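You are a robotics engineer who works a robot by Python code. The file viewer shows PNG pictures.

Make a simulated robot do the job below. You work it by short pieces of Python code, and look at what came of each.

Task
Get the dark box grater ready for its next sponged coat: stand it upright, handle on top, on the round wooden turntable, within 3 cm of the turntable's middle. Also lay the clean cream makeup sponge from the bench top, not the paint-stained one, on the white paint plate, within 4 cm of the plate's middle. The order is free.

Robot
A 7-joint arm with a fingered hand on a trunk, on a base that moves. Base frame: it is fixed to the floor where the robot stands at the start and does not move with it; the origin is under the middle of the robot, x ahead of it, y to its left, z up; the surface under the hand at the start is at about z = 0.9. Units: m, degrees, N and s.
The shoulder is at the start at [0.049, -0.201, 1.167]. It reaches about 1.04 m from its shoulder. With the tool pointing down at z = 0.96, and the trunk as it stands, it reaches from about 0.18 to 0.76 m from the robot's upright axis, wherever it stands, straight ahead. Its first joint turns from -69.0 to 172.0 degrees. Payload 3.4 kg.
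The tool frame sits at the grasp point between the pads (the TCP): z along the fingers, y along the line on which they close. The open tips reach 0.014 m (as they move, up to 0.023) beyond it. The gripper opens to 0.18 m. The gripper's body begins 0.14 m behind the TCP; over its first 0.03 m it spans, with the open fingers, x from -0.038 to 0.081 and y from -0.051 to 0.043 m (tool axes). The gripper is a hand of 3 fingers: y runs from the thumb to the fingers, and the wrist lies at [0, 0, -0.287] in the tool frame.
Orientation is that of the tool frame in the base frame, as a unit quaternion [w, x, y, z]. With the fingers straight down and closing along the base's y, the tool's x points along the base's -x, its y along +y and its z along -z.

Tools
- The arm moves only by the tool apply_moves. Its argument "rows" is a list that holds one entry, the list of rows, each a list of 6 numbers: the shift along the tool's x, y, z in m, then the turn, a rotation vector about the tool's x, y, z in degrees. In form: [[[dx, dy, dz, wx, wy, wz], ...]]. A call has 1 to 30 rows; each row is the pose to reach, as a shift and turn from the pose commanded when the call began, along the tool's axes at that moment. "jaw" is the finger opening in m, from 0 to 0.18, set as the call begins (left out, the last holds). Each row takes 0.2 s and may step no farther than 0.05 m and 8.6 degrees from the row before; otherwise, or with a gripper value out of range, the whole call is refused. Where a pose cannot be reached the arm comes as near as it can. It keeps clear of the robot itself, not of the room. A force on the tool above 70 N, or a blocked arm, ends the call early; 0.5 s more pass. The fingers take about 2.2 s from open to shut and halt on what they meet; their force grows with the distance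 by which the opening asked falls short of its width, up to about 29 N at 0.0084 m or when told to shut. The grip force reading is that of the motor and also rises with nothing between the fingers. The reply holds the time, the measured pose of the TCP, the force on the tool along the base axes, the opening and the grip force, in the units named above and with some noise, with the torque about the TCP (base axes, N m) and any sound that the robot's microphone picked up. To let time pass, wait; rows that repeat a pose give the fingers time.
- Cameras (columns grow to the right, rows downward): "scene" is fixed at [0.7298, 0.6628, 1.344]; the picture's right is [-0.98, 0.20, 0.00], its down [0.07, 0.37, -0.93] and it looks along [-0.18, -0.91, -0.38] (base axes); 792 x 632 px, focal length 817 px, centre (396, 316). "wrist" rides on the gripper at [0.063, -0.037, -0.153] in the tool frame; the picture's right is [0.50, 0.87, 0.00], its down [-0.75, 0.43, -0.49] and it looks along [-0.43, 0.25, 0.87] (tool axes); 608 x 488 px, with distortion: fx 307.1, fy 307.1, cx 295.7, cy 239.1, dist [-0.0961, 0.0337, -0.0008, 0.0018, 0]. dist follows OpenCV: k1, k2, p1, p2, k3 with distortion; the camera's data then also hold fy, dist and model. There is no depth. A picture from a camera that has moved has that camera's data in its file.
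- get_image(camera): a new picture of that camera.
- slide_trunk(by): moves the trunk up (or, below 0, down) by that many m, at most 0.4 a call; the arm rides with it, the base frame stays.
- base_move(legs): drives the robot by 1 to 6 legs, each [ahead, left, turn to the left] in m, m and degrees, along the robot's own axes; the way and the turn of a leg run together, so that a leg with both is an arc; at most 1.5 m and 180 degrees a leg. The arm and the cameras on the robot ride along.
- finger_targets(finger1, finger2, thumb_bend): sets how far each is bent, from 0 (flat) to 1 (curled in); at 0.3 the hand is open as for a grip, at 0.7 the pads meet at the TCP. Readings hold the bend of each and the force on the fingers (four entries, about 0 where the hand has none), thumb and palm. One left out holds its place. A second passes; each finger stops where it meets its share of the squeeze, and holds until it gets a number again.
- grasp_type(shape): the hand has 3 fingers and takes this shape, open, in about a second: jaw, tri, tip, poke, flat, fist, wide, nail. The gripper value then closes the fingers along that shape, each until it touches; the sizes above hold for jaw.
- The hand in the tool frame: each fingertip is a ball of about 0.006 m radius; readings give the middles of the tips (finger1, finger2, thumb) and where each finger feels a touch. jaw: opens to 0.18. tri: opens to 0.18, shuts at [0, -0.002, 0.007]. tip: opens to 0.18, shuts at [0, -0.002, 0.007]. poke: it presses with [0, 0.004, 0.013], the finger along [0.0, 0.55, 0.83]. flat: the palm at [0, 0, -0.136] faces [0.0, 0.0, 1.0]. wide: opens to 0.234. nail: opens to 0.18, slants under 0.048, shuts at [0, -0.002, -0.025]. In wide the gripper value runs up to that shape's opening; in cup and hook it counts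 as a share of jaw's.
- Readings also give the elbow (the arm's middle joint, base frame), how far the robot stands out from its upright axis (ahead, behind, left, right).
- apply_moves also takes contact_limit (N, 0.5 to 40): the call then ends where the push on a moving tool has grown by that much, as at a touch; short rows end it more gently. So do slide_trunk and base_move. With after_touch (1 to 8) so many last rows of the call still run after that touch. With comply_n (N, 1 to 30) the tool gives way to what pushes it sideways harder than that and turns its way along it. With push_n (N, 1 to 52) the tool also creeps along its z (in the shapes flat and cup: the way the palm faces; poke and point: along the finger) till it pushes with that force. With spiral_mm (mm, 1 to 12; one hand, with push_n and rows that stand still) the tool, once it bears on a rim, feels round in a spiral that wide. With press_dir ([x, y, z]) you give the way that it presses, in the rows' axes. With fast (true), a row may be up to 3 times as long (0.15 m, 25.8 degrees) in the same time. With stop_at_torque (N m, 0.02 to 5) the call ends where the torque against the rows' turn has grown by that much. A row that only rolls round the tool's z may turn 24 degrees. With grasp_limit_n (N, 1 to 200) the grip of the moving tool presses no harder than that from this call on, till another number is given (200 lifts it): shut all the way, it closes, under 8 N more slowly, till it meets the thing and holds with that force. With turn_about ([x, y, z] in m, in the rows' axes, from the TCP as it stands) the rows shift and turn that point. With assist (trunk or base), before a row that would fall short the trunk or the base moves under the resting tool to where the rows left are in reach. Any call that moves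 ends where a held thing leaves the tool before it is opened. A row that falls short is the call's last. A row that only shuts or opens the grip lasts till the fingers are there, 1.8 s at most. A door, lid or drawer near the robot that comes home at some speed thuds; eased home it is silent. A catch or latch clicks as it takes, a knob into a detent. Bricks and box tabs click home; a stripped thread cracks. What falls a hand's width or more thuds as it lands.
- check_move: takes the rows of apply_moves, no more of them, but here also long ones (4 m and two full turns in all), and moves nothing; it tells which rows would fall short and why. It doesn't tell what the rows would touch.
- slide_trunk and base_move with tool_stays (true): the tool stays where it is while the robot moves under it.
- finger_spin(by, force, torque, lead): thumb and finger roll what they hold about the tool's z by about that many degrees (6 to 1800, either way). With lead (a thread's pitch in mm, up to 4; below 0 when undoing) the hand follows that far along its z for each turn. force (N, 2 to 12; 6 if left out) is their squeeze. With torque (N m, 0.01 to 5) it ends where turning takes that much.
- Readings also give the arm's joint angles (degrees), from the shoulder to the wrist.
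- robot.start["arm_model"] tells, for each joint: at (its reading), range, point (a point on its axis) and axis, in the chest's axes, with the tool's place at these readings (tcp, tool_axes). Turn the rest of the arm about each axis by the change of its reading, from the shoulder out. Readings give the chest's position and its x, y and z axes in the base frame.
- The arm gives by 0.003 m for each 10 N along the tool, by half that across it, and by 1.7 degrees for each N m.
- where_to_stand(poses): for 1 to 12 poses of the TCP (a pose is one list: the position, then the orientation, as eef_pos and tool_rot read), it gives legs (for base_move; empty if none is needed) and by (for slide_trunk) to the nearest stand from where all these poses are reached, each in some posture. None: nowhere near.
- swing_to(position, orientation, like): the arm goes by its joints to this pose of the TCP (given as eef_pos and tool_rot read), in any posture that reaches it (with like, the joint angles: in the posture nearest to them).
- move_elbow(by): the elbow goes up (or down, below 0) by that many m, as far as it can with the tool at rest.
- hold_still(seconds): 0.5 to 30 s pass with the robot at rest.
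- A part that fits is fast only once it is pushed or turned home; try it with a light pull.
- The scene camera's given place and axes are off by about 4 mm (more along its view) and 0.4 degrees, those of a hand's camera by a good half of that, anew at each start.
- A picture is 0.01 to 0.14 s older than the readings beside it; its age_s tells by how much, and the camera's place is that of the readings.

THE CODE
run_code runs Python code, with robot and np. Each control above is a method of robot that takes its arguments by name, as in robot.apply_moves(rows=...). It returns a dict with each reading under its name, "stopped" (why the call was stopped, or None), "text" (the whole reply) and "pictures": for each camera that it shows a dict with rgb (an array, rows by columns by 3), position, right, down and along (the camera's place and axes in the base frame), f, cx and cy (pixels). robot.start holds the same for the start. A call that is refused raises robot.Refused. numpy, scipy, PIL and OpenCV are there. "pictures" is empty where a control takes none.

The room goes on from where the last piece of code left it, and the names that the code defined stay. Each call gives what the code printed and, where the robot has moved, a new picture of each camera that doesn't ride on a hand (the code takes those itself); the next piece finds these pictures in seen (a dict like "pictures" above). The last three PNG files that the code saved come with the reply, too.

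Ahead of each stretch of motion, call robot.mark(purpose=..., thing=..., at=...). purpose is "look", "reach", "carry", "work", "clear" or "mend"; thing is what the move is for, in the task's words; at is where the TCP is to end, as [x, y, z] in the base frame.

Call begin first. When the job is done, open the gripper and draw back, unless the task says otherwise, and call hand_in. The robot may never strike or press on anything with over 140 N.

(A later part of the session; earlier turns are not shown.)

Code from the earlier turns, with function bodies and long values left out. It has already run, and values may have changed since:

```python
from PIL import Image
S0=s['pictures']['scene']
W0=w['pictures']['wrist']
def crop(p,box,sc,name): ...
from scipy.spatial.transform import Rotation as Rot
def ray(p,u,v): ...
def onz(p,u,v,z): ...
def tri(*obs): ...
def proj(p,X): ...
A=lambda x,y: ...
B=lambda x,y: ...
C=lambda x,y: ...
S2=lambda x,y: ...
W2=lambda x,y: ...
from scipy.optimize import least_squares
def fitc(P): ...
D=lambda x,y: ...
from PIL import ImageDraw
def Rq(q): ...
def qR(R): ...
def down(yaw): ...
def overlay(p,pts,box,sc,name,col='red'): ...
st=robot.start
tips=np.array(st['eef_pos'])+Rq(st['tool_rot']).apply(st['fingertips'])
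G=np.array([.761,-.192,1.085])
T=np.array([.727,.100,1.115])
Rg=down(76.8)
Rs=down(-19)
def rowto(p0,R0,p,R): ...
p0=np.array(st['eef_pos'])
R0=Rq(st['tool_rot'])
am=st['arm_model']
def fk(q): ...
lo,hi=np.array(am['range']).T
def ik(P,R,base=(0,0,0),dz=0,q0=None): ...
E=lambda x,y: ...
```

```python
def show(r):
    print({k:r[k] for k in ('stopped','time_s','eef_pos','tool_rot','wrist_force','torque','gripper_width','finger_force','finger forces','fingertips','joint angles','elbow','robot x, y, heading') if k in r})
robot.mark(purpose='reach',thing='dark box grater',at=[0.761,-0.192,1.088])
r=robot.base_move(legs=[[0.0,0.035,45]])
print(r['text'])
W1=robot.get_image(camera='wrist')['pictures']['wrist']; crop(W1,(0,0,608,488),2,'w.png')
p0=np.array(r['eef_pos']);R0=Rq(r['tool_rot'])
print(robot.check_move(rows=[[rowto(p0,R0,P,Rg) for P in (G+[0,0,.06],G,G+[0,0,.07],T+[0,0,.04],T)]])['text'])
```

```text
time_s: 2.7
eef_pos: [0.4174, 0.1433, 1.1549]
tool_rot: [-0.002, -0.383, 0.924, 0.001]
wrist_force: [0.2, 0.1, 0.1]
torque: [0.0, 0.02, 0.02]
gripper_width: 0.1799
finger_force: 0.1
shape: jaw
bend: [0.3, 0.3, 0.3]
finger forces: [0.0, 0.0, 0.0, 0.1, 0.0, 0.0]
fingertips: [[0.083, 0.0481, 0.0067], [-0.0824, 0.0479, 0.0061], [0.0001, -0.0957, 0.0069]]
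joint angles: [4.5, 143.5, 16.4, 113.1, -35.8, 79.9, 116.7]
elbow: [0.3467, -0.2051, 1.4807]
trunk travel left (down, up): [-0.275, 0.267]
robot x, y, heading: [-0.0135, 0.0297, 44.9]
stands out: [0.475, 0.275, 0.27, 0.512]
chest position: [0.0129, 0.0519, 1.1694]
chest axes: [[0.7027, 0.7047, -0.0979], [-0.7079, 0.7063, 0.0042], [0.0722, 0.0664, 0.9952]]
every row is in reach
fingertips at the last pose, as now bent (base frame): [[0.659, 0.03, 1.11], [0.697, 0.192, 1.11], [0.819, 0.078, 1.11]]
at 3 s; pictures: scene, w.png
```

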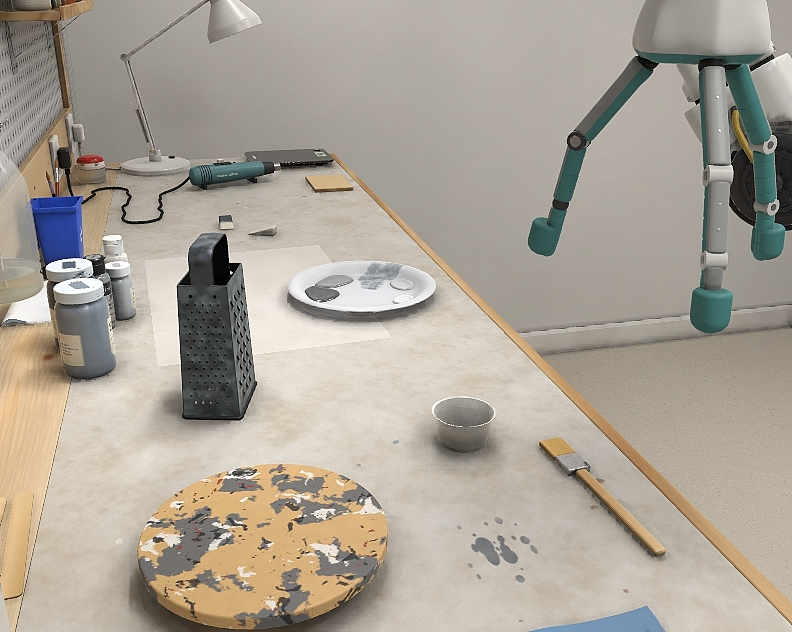

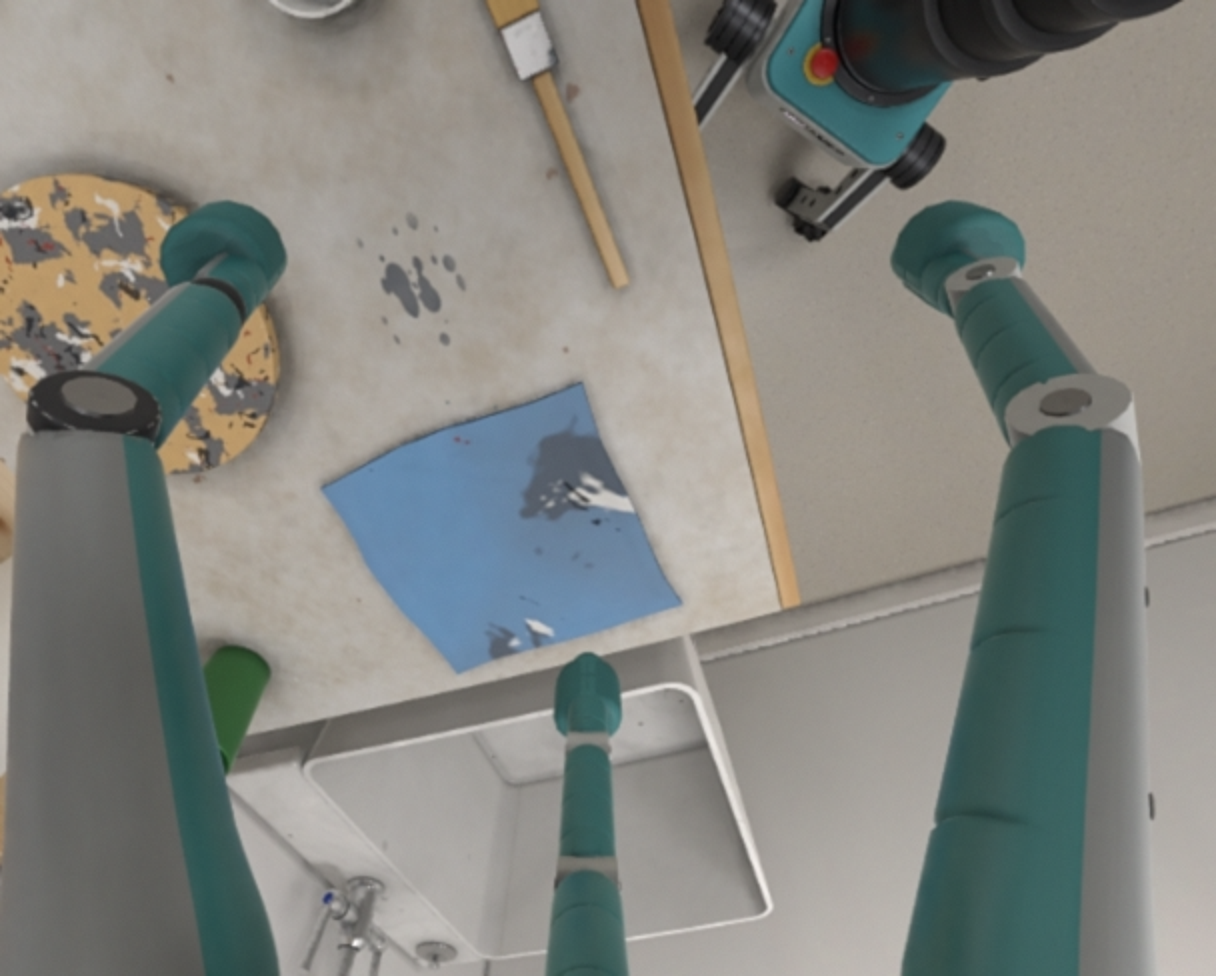

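```python
from scipy.spatial.transform import Slerp
from scipy.interpolate import PchipInterpolator
def path(p0,R0,wps,R1,step=.04,astep=7,ease=True,rfrac=1.0,minn=1):
    P=np.array([p0,*wps],float); s=np.r_[0,np.cumsum(np.linalg.norm(np.diff(P,axis=0),axis=1)+1e-9)]
    f=PchipInterpolator(s/s[-1],P,axis=0); rv=(R0.inv()*R1).as_rotvec()
    for n in range(minn,31):
        t=np.arange(0,n+1)/n
        if ease: t=.5*t+.5*(1-np.cos(np.pi*t))/2
        X=f(t); a=np.minimum(t/rfrac,1)
        if np.linalg.norm(np.diff(X,axis=0),axis=1).max()<=step and np.diff(a).max()*np.degrees(np.linalg.norm(rv))<=astep: break
    return [[*map(float,R0.inv().apply(x-p0)),*map(float,np.degrees(rv*aa))] for x,aa in zip(X[1:],a[1:])]
cmdP=np.array(r['eef_pos']);cmdR=Rq(r['tool_rot'])
def go(wps,R1=None,step=.045,astep=8,ease=True,rfrac=1.0,minn=1,hold=0,**kw):
    global cmdP,cmdR,r
    R1=cmdR if R1 is None else R1
    rows=path(cmdP,cmdR,wps,R1,step,astep,ease,rfrac,minn); rows+= [rows[-1]]*hold
    r=robot.apply_moves(rows=[rows],**kw)
    if r['stopped']: cmdP=np.array(r['eef_pos']);cmdR=Rq(r['tool_rot'])
    else: cmdP=np.array(wps[-1],float);cmdR=R1
    show(r); return r
def pics():
    return robot.get_image(camera='scene')['pictures']['scene'],robot.get_image(camera='wrist')['pictures']['wrist']
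robot.mark(purpose='reach',thing='dark box grater',at=[0.756,-0.190,1.088])
go([[.62,-.06,1.16],[.756,-.190,1.135]],Rg,jaw=0.07)
S2p,W2p=pics(); crop(W2p,(0,0,608,488),2,'w.png'); crop(S2p,(130,110,310,330),5,'a.png')
```

```text
{'stopped': None, 'time_s': 6.8, 'eef_pos': [0.7552, -0.1889, 1.1369], 'tool_rot': [0.0, -0.62, 0.784, 0.001], 'wrist_force': [0.0, -1.2, -0.1], 'torque': [-0.02, -0.04, -0.01], 'gripper_width': 0.07, 'finger_force': 0.1, 'finger forces': [0.1, 0.0, 0.0, 0.0, 0.0, 0.0], 'fingertips': [[0.0364, 0.0201, 0.0072], [-0.0363, 0.021, 0.0073], [0.0003, -0.0424, 0.0085]], 'joint angles': [9.2, 117.5, -6.6, 58.6, -65.2, 101.7, 27.2], 'elbow': [0.4214, -0.3063, 1.341], 'robot x, y, heading': [-0.0136, 0.0298, 44.8]}
at 7 s; pictures: scene, w.png, a.png
```

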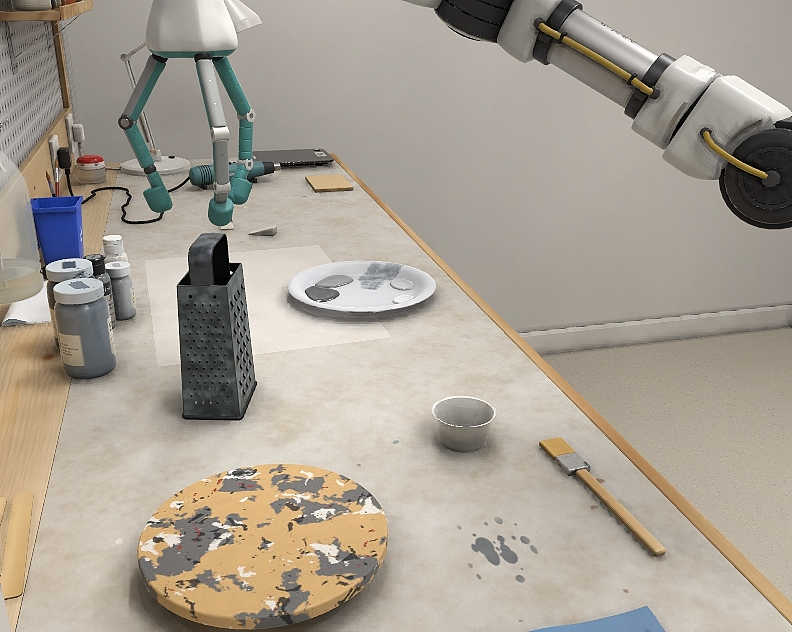

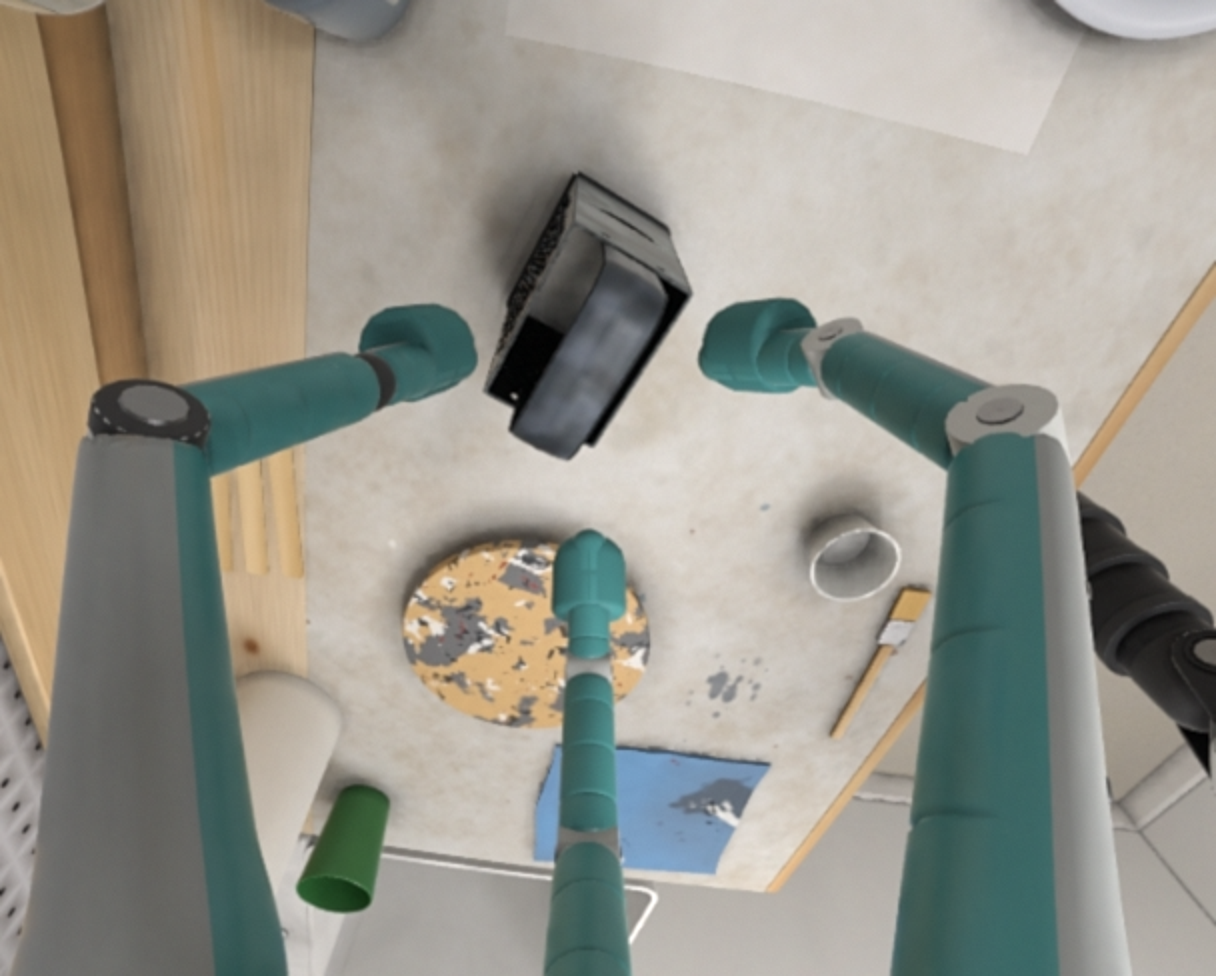

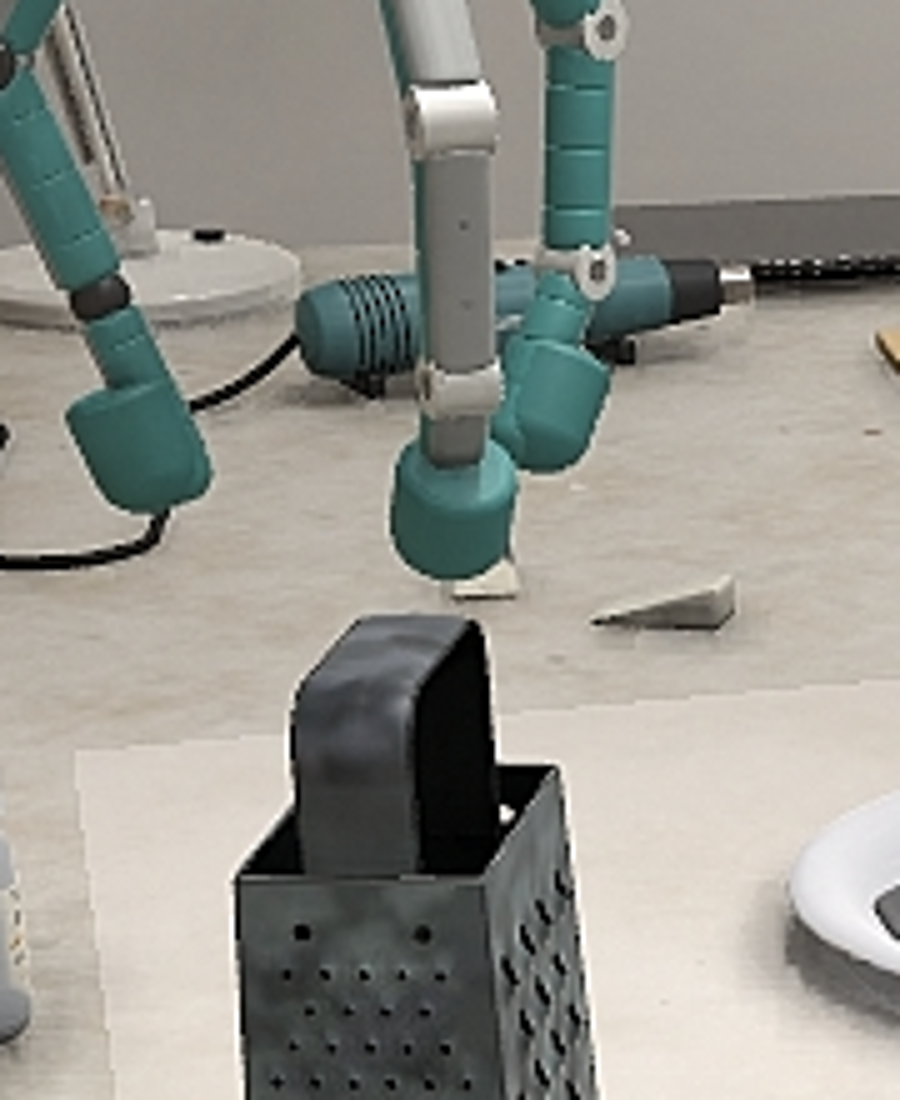

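```python
Wc=lambda x,y:(W2p,220+x/6-.5,70+y/6-.5)
g0=np.array([.7607,-.1913]);Lx=np.array([.229,.973]);Sx=np.array([.973,-.229])
def gm(g0,Lx,Sx,dz=0):
    pts=[]
    for a,b,z in [(.0365,.0255,1.0543),(.044,.033,.903),(.025,.0125,1.094),(.036,.0125,1.083)]:
        for i in(-1,1):
            for j in(-1,1): pts.append([*(g0+i*a*Lx+j*b*Sx),z+dz])
    return pts
overlay(W2p,gm(g0,Lx,Sx),(220,70,370,250),6,'b.png')
overlay(S2p,gm(g0,Lx,Sx),(150,215,290,435),5,'a.png')
print('turntable',fitc(np.array([onz(W2p,x/2-.5,y/2-.5,.93) for x,y in [(403,630),(415,590),(450,557),(490,543),(530,541),(648,630),(643,675),(622,700),(550,726),(510,725),(460,708),(420,672)]])))
```

```text
turntable (array([0.7235, 0.0966, 0.1003]), np.float64(0.003389825201220581))
at 7 s; pictures: b.png, a.png
```

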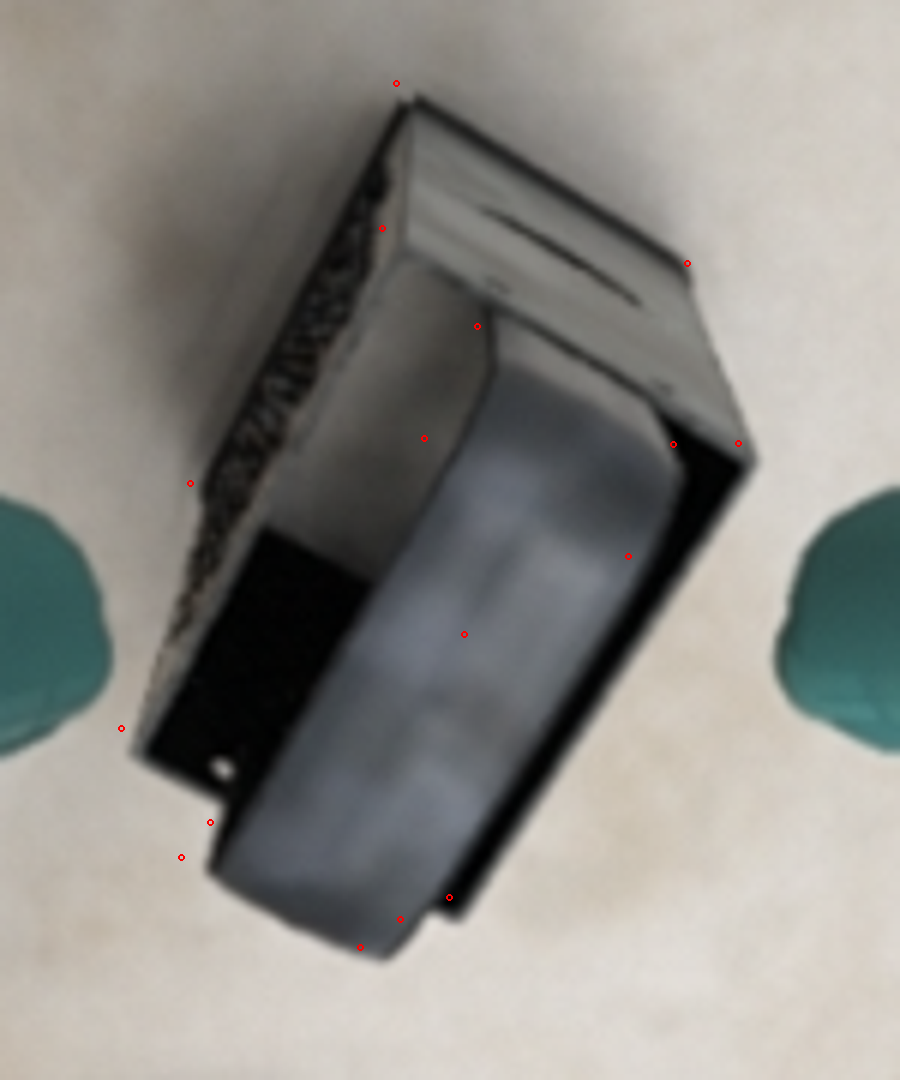

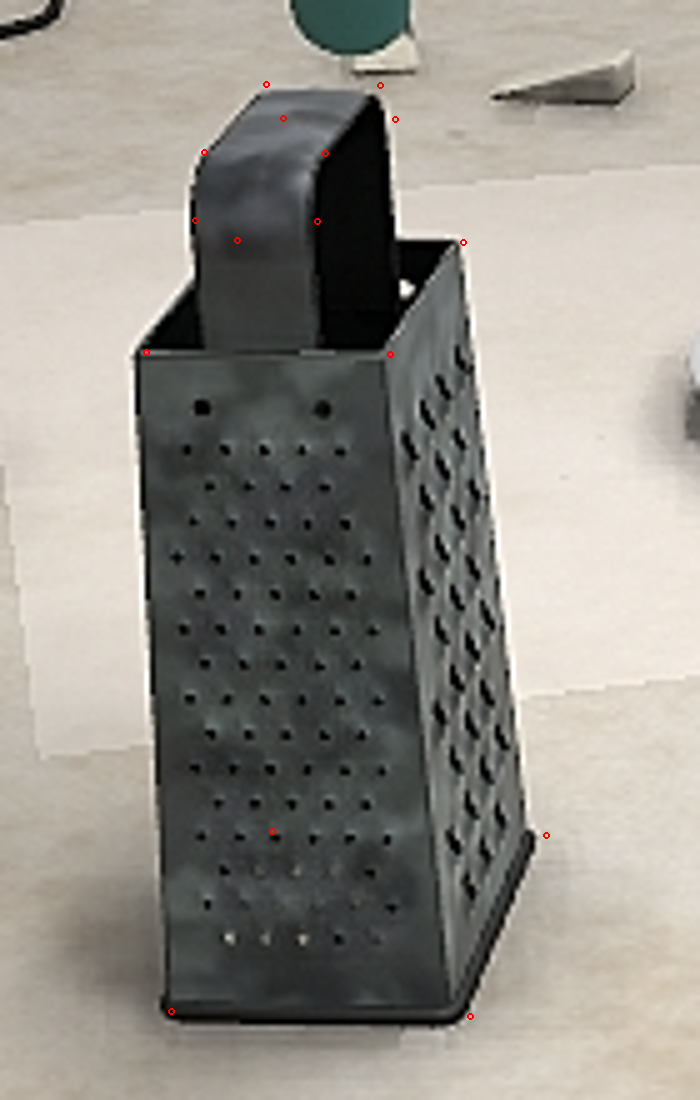

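```python
cs=np.array([onz(*Wc(*q),1.0543) for q in [(405,250),(757,460),(460,922),(130,752)]]); print(cs,cs.mean(0))
print(np.degrees(np.arctan2(*((cs[2]-cs[1]+cs[3]-cs[0])[[1,0]]))))
hs=np.array([onz(*Wc(*q),1.093) for q in [(440,480),(360,600),(265,765),(625,590),(540,720),(450,870)]]); print((hs[:,:2]-cs.mean(0)[:2])@Sx,(hs[:,:2]-cs.mean(0)[:2])@Lx)
print(tri(A(385,352),Wc(460,922)),tri(A(457,241),Wc(757,460)),tri(A(137,352),Wc(130,752)))
```

```text
[[ 0.774  -0.2311  1.0543]
 [ 0.7246 -0.2197  1.0543]
 [ 0.7417 -0.1467  1.0543]
 [ 0.7921 -0.1586  1.0543]] [ 0.7581 -0.189   1.0543]
76.39360644420225
[ 0.0119  0.013   0.0132 -0.0113 -0.0111 -0.0115] [-0.0234 -0.0078  0.0144 -0.0231 -0.0057  0.0154]
(array([ 0.7436, -0.1475,  1.0561]), [0.0017, 0.0017]) (array([ 0.727 , -0.2199,  1.0556]), [0.0021, 0.0021]) (array([ 0.7938, -0.1589,  1.0553]), [0.0017, 0.0017])
at 7 s; pictures: none, as the robot has not moved
```

```python
go([[.7545,-.189,1.088]],step=.02,contact_limit=None) if False else go([[.7545,-.189,1.088]],step=.02)
r=robot.apply_moves(rows=[[[0,0,0,0,0,0]]],jaw=0.0,grasp_limit_n=15); print(r['text'])
S3,W3=pics(); crop(W3,(120,50,480,400),3,'w.png'); crop(S3,(130,150,310,440),4,'a.png')
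```

```text
{'stopped': None, 'time_s': 7.8, 'eef_pos': [0.754, -0.1863, 1.0898], 'tool_rot': [0.0, -0.62, 0.784, 0.001], 'wrist_force': [-0.6, 0.1, -0.4], 'torque': [0.03, 0.0, 0.01], 'gripper_width': 0.07, 'finger_force': 0.0, 'finger forces': [0.0, 0.0, 0.0, 0.0, 0.0, 0.1], 'fingertips': [[0.0364, 0.0201, 0.0072], [-0.0363, 0.021, 0.0073], [0.0003, -0.0424, 0.0085]], 'joint angles': [14.0, 113.8, -11.1, 64.2, -68.1, 98.2, 30.1], 'elbow': [0.4201, -0.3213, 1.3167], 'robot x, y, heading': [-0.0135, 0.0297, 44.8]}
time_s: 10.0
eef_pos: [0.7539, -0.1863, 1.0895]
tool_rot: [0.0, -0.62, 0.784, 0.002]
wrist_force: [0.7, -0.7, 0.1]
mean force: [0.14, -0.08, 0.09]
torque: [0.0, 0.04, 0.0]
gripper_width: 0.017
finger_force: 0.1
shape: jaw
bend: [0.66, 0.66, 0.65]
finger forces: [0.9, 0.8, 0.0, 0.0, 1.8, 0.0]
fingertips: [[0.0113, 0.0087, 0.0082], [-0.0112, 0.0073, 0.0077], [0.0004, -0.0192, 0.0074]]
touch: [[0.0175, 0.0067, -0.0003], [-0.0166, 0.0058, -0.0012], [0.0002, -0.0176, -0.001]]
joint angles: [14.0, 113.8, -11.1, 64.2, -68.1, 98.2, 30.1]
elbow: [0.4238, -0.3228, 1.3166]
joints allow a turn about the tool's z of: [150.0, -200.0]
trunk travel left (down, up): [-0.275, 0.267]
robot x, y, heading: [-0.0136, 0.0297, 44.8]
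stands out: [0.435, 0.276, 0.269, 0.807]
chest position: [0.0155, 0.048, 1.1691]
chest axes: [[0.7027, 0.7047, -0.0981], [-0.7076, 0.7065, 0.0071], [0.0743, 0.0644, 0.9951]]
at 10 s; pictures: scene, w.png, a.png
```

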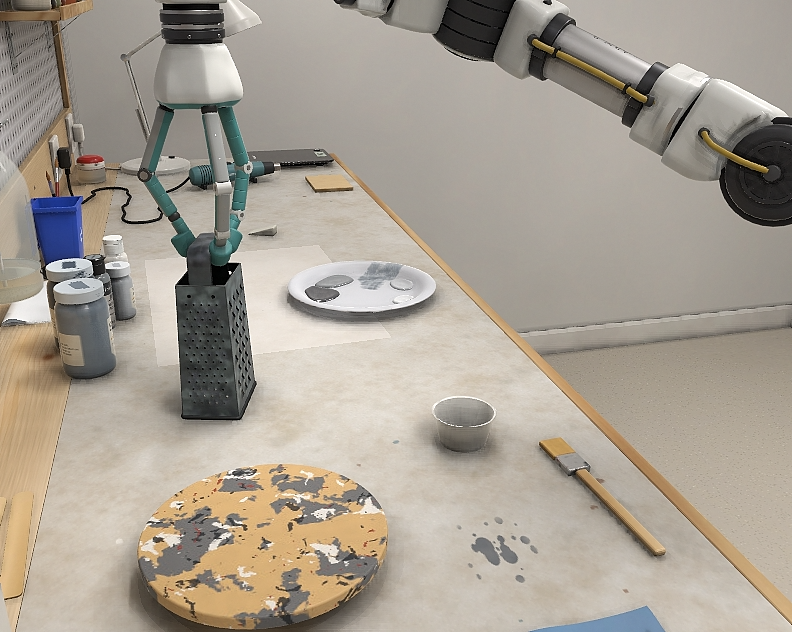

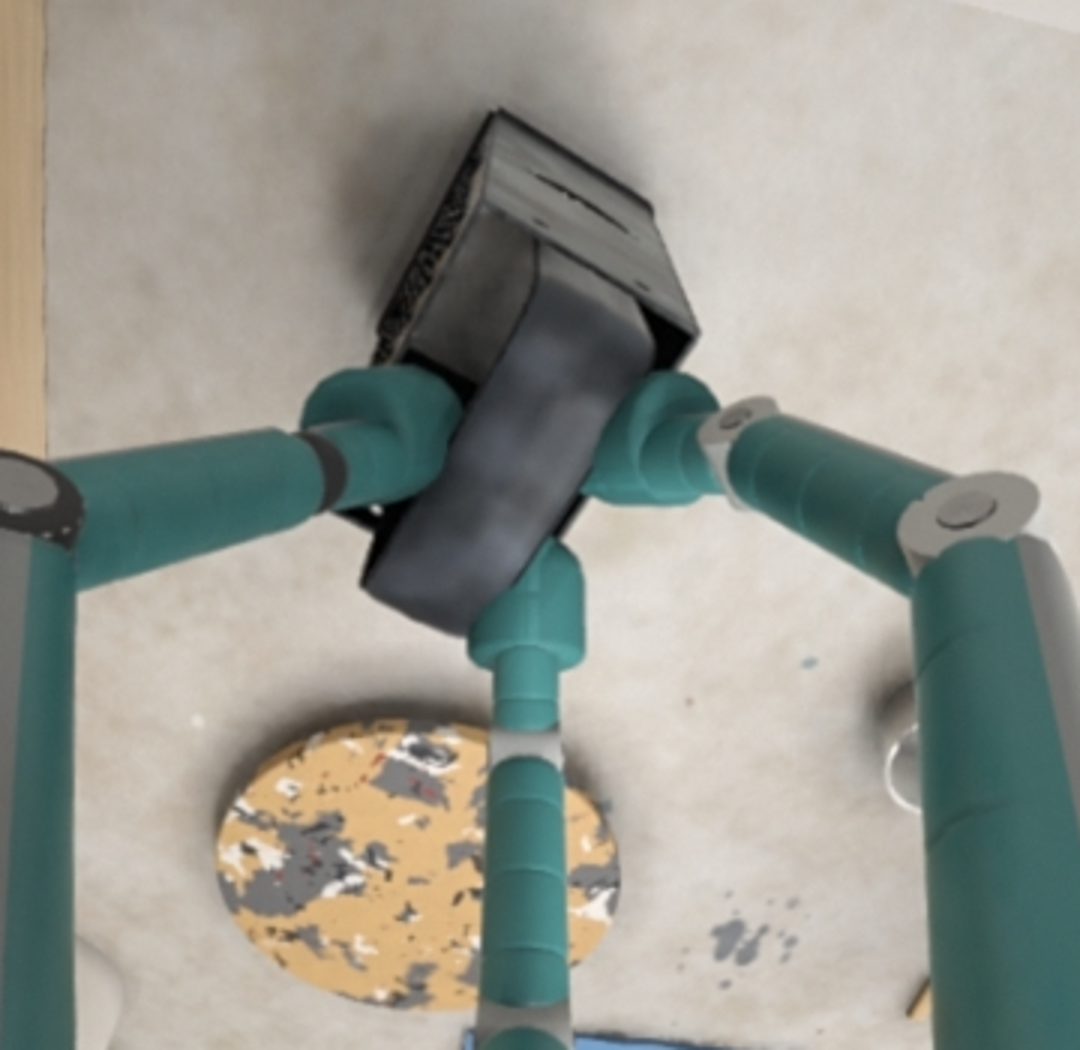

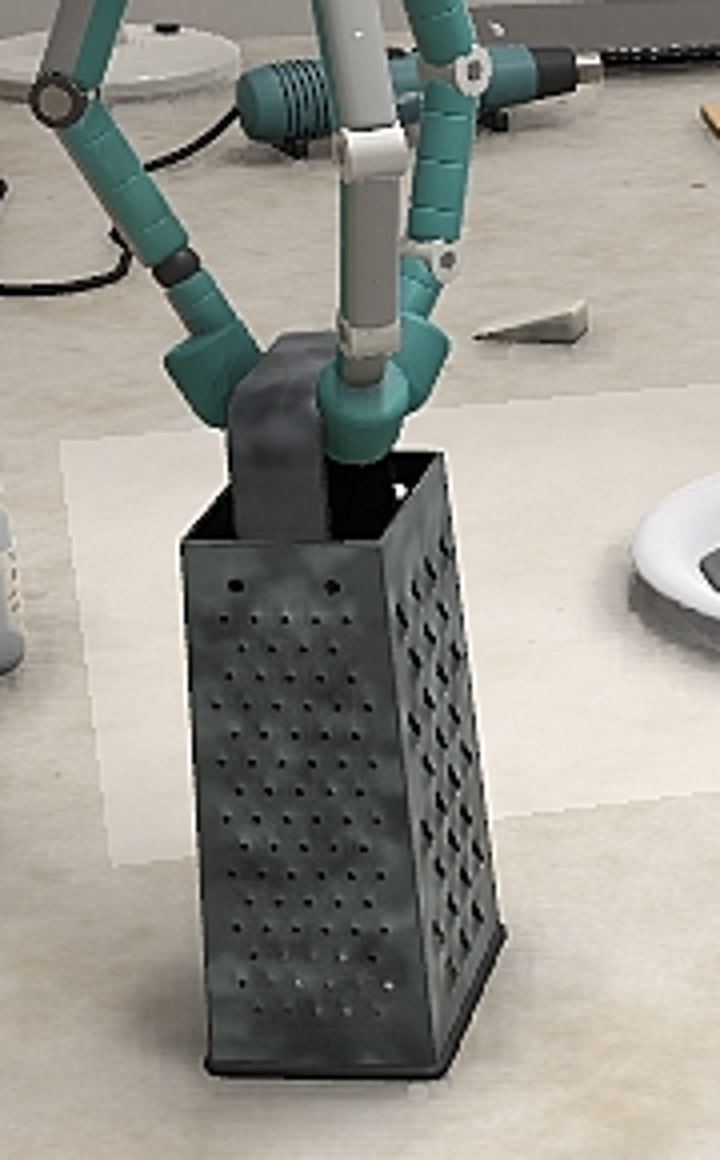

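```python
robot.mark(purpose='carry',thing='dark box grater',at=[0.720,0.099,1.12])
go([[.7545,-.189,1.148]],step=.015)
print(r['text'])
S4,W4=pics(); crop(W4,(120,50,480,400),3,'w.png'); crop(S4,(130,100,310,440),3,'a.png')
```

```text
{'stopped': None, 'time_s': 11.9, 'eef_pos': [0.7533, -0.1878, 1.1508], 'tool_rot': [0.0, -0.62, 0.784, 0.002], 'wrist_force': [0.0, 0.9, -1.6], 'torque': [0.01, 0.02, -0.02], 'gripper_width': 0.0093, 'finger_force': 15.0, 'finger forces': [0.0, 0.2, 0.0, 0.0, 0.1, 0.1], 'fingertips': [[0.0039, -0.0011, 0.0065], [-0.0041, -0.0013, 0.0059], [0.0001, -0.009, 0.0044]], 'joint angles': [8.6, 118.9, -6.3, 57.6, -63.9, 102.7, 26.6], 'elbow': [0.4192, -0.2989, 1.3489], 'robot x, y, heading': [-0.0136, 0.0297, 44.8]}
time_s: 11.9
eef_pos: [0.7533, -0.1878, 1.1508]
tool_rot: [0.0, -0.62, 0.784, 0.002]
wrist_force: [0.0, 0.9, -1.6]
torque: [0.01, 0.02, -0.02]
gripper_width: 0.0093
finger_force: 15.0
shape: jaw
bend: [0.71, 0.71, 0.66]
finger forces: [0.0, 0.2, 0.0, 0.0, 0.1, 0.1]
fingertips: [[0.0039, -0.0011, 0.0065], [-0.0041, -0.0013, 0.0059], [0.0001, -0.009, 0.0044]]
joint angles: [8.6, 118.9, -6.3, 57.6, -63.9, 102.7, 26.6]
elbow: [0.4192, -0.2989, 1.3489]
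joints allow a turn about the tool's z of: [150.0, -200.0]
trunk travel left (down, up): [-0.275, 0.267]
robot x, y, heading: [-0.0136, 0.0297, 44.8]
stands out: [0.435, 0.276, 0.269, 0.807]
chest position: [0.0156, 0.0481, 1.169]
chest axes: [[0.7026, 0.7047, -0.0982], [-0.7076, 0.7065, 0.0071], [0.0744, 0.0645, 0.9951]]
at 12 s; pictures: scene, w.png, a.png
```

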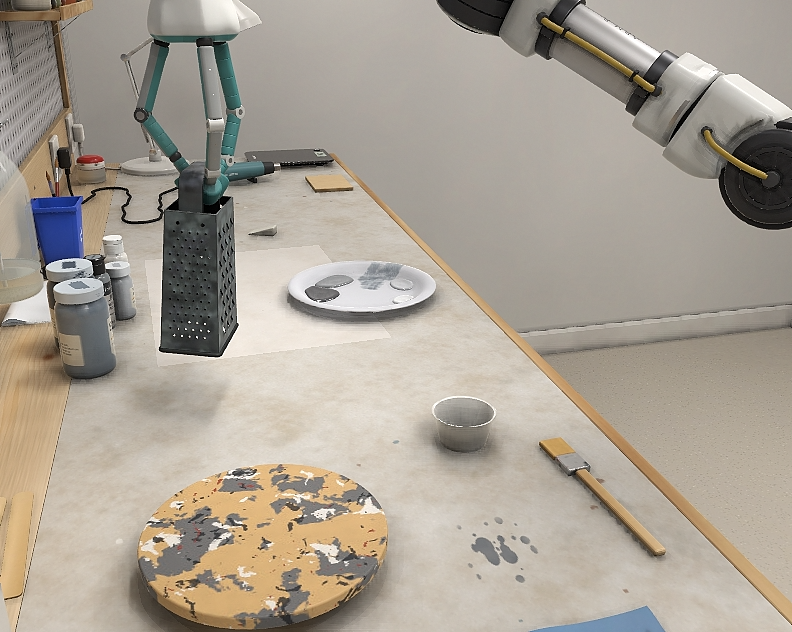

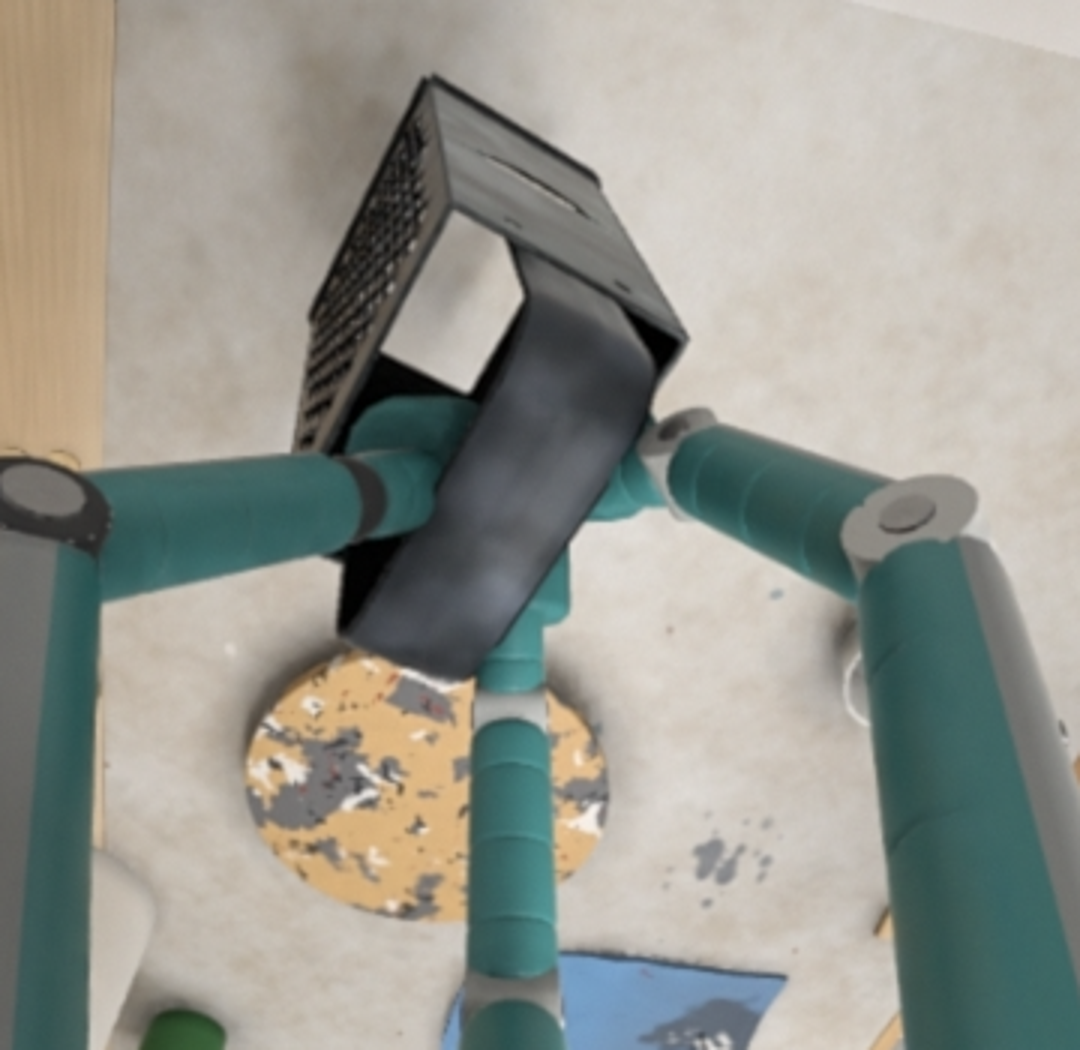

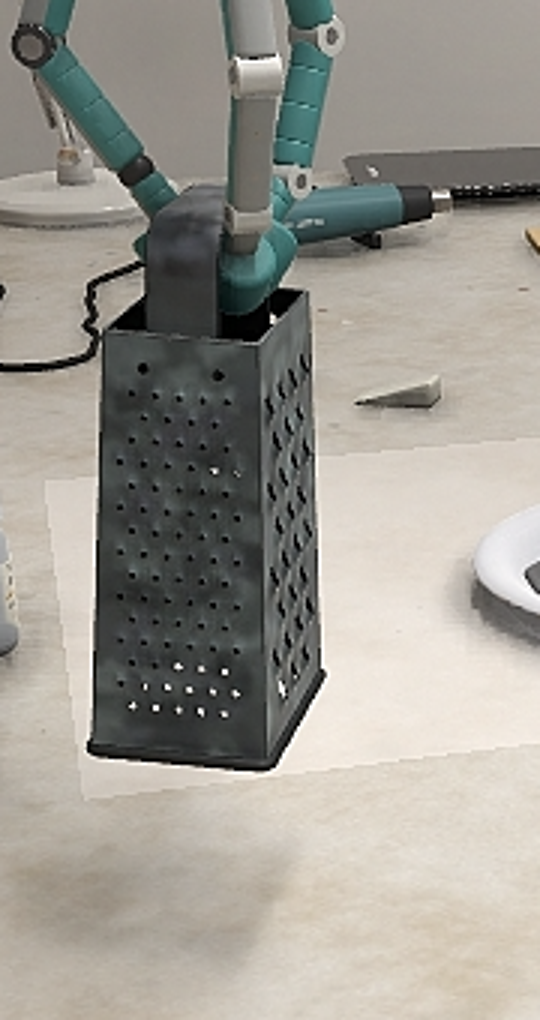

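```python
a=lambda x,y:(S4,130+x/3-.5,100+y/3-.5)
b=lambda x,y:(W4,120+x/3-.5,50+y/3-.5)
# model: X short axis, Y long axis, Z up from the base
obs=[((.0255,.037,.155),a(104,330)),((-.0255,.037,.155),a(261,341)),((-.0255,-.037,.155),a(307,290)),
     ((.033,.044,.003),a(88,750)),((-.033,.044,.003),a(273,768)),((-.033,-.044,.003),a(326,674)),
     ((.0255,-.037,.155),b(451,207)),((-.0255,-.037,.155),b(689,338)),((.033,-.044,.003),b(430,74)),((-.033,-.044,.003),b(601,180)),((.033,.044,.003),b(308,318))]
def fitpose(obs,x0):
    def f(x):
        R=Rot.from_rotvec(x[3:]); return np.concatenate([proj(o[0],R.apply(m)+x[:3])[0]-o[1:] for m,o in obs])
    s=least_squares(f,x0); return s.x,s.fun
x,res=fitpose(obs,[.76,-.19,.96,0,0,-.23]); Rgr=Rot.from_rotvec(x[3:])
print(x[:3],Rgr.as_euler('xyz',degrees=True),res.round(1))
print('corners',Rgr.apply([[i*.033,j*.044,0] for i in(-1,1) for j in(-1,1)])+x[:3],'handle',Rgr.apply([0,0,.194])+x[:3])
```

```text
[ 0.7802 -0.1949  0.9789] [ -0.0861  -6.0244 -13.7638] [ 2.2 -0.9  0.7  1.3  2.2  0.2 -1.2 -0.9 -0.9  0.1 -0.2 -0.7 -1.1 -1.3
 -1.8  0.4 -0.3  0.4  1.5  1.   1.2 -0.3]
corners [[ 0.7378 -0.2298  0.9755]
 [ 0.7588 -0.1444  0.9754]
 [ 0.8016 -0.2455  0.9824]
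 [ 0.8225 -0.16    0.9823]] handle [ 0.7605 -0.1898  1.1718]
at 12 s; pictures: none, as the robot has not moved
```

```python
Rl=Rot.from_rotvec(np.radians(5.5)*np.array([.238,.971,0]))*Rg
robot.mark(purpose='carry',thing='dark box grater',at=[0.717,0.099,1.103])
print(robot.check_move(rows=[[rowto(cmdP,cmdR,P,Rl) for P in ([.725,.04,1.145],[.717,.099,1.122],[.717,.099,1.10],[.71,.09,1.18])]])['text'])
go([[.727,.03,1.146],[.717,.099,1.122]],Rl,step=.028)
S5,W5=pics(); crop(W5,(120,50,480,400),3,'w.png'); crop(S5,(120,230,400,632),3,'a.png')
```

```text
every row is in reach
fingertips at the last pose, as now bent (base frame): [[0.707, 0.086, 1.176], [0.709, 0.094, 1.176], [0.716, 0.088, 1.177]]
{'stopped': None, 'time_s': 15.8, 'eef_pos': [0.7147, 0.0995, 1.1239], 'tool_rot': [-0.028, -0.62, 0.783, 0.038], 'wrist_force': [0.1, -0.4, -1.7], 'torque': [0.01, 0.0, 0.03], 'gripper_width': 0.004, 'finger_force': 15.2, 'finger forces': [0.0, 0.0, 0.0, 0.1, 0.0, 0.0], 'fingertips': [[0.0043, 0.0, 0.0067], [-0.0039, -0.0004, 0.0071], [0.0001, -0.0069, 0.0052]], 'joint angles': [-24.1, 135.2, 13.8, 63.2, -41.5, 92.1, 48.8], 'elbow': [0.4681, -0.146, 1.3961], 'robot x, y, heading': [-0.0135, 0.0298, 44.8]}
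at 16 s; pictures: scene, w.png, a.png
```

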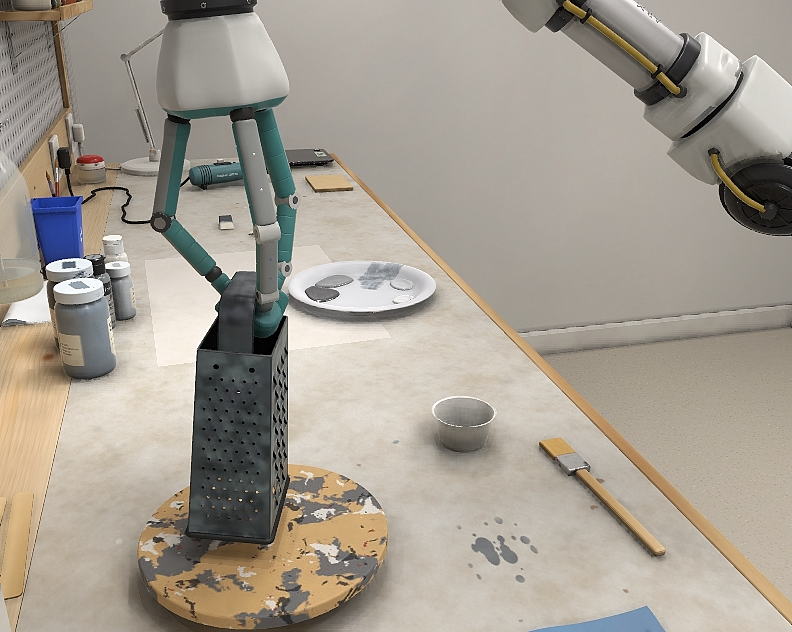

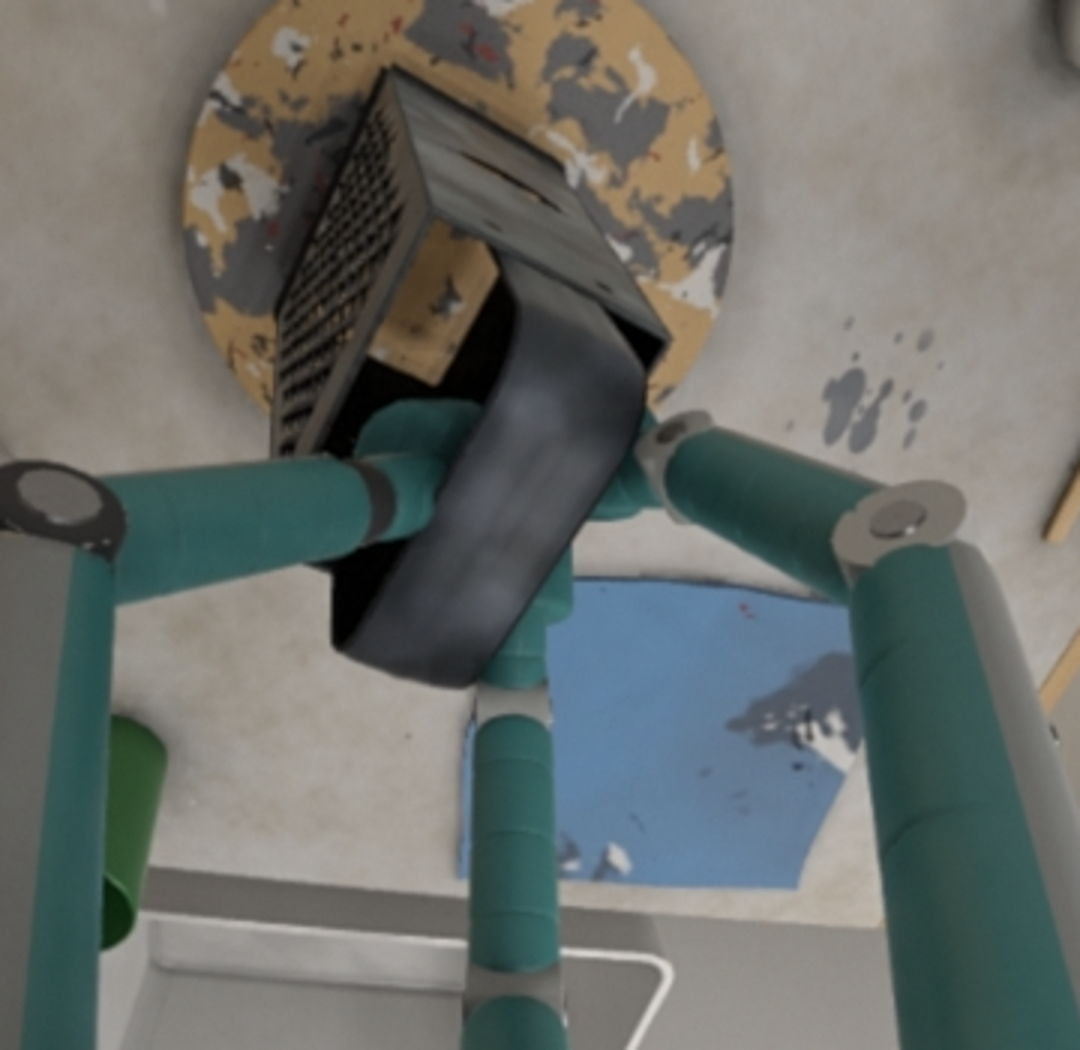

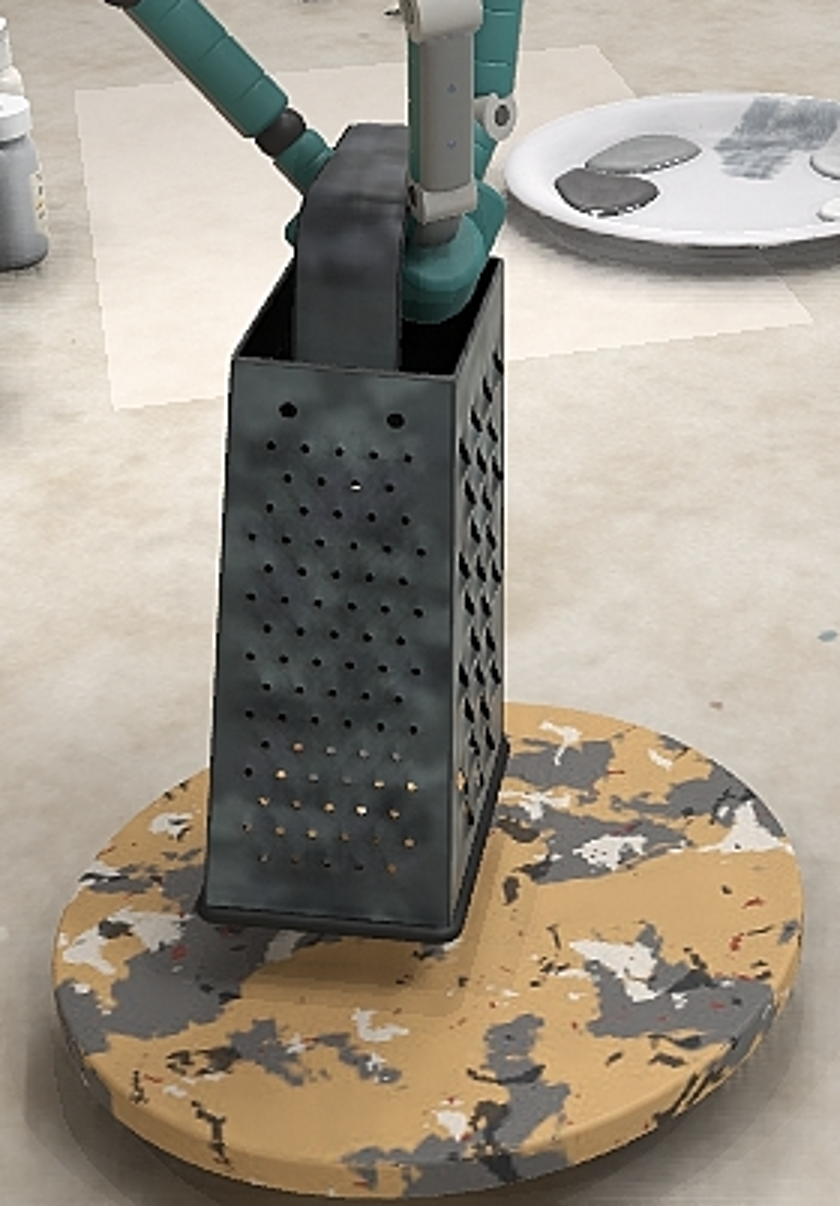

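```python
a=lambda x,y:(S5,120+x/3-.5,230+y/3-.5)
b=lambda x,y:(W5,120+x/3-.5,50+y/3-.5)
obs=[((.0255,.037,.155),a(233,357)),((-.0255,.037,.155),a(456,378)),((-.0255,-.037,.155),a(501,258)),
     ((.033,.044,.003),a(198,912)),((-.033,.044,.003),a(458,934)),((-.033,-.044,.003),a(510,746)),
     ((.0255,-.037,.155),b(431,211)),((-.0255,-.037,.155),b(670,342)),((.033,-.044,.003),b(390,66)),((-.033,-.044,.003),b(562,167)),((.033,.044,.003),b(274,310))]
x,res=fitpose(obs,[.73,.09,.96,0,0,-.23]); Rgr=Rot.from_rotvec(x[3:])
print(x[:3],Rgr.as_euler('xyz',degrees=True),res.round(1))
print('corners',Rgr.apply([[i*.033,j*.044,0] for i in(-1,1) for j in(-1,1)])+x[:3],'handle',Rgr.apply([0,0,.194])+x[:3])
print('turntable',fitc(np.array([onz(*b(*q),.93) for q in [(183,205),(195,120),(240,35),(680,45),(722,130),(733,215),(718,310),(680,375),(205,315),(250,395)]])))
```

```text
[0.742  0.0971 0.9527] [  0.4699  -5.0624 -14.4593] [ 1.7 -1.1  0.2 -0.6  3.8  0.   1.3 -0.6  1.2  1.4  3.7 -0.4 -1.8 -1.
 -2.9  0.2 -2.7 -2.4 -0.1  1.  -3.5 -0.9]
corners [[0.6992 0.0627 0.9494]
 [0.7211 0.148  0.9501]
 [0.7629 0.0463 0.9552]
 [0.7848 0.1315 0.9559]] handle [0.7251 0.0999 1.1459]
turntable (array([0.722 , 0.1006, 0.0998]), np.float64(0.0008492856140682181))
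at 16 s; pictures: none, as the robot has not moved
```

```python
robot.mark(purpose='carry',thing='dark box grater',at=[0.713,0.100,1.102])
rows=[rowto(cmdP,cmdR,P,Rot.from_rotvec(np.radians(t)*np.array([.238,.971,0]))*Rg) for P,t in [([.713,.100,1.120],4.5),([.707,.102,1.116],3),([.702,.103,1.112],1.5),([.700,.1035,1.108],.5),([.700,.1035,1.105],0),([.701,.1035,1.103],0),([.705,.1025,1.102],0),([.710,.101,1.1012],0),([.714,.100,1.1008],0)]]
r=robot.apply_moves(rows=[rows]); show(r); cmdP=np.array([.714,.100,1.1008]);cmdR=Rg
S6,W6=pics(); crop(W6,(120,20,480,370),3,'w.png'); crop(S6,(120,230,400,632),3,'a.png')
```

```text
{'stopped': None, 'time_s': 18.4, 'eef_pos': [0.711, 0.0996, 1.1047], 'tool_rot': [0.001, -0.621, 0.784, 0.0], 'wrist_force': [0.9, 0.4, 0.2], 'torque': [0.01, 0.01, -0.01], 'gripper_width': 0.0039, 'finger_force': 15.1, 'finger forces': [0.0, 0.1, 0.0, 0.0, 0.0, 0.1], 'fingertips': [[0.0043, 0.0, 0.0067], [-0.0039, -0.0004, 0.0071], [0.0001, -0.0069, 0.0052]], 'joint angles': [-20.4, 134.2, 12.9, 71.5, -47.0, 85.7, 53.7], 'elbow': [0.4602, -0.1598, 1.3981], 'robot x, y, heading': [-0.0136, 0.0297, 44.8]}
at 18 s; pictures: scene, w.png, a.png
```

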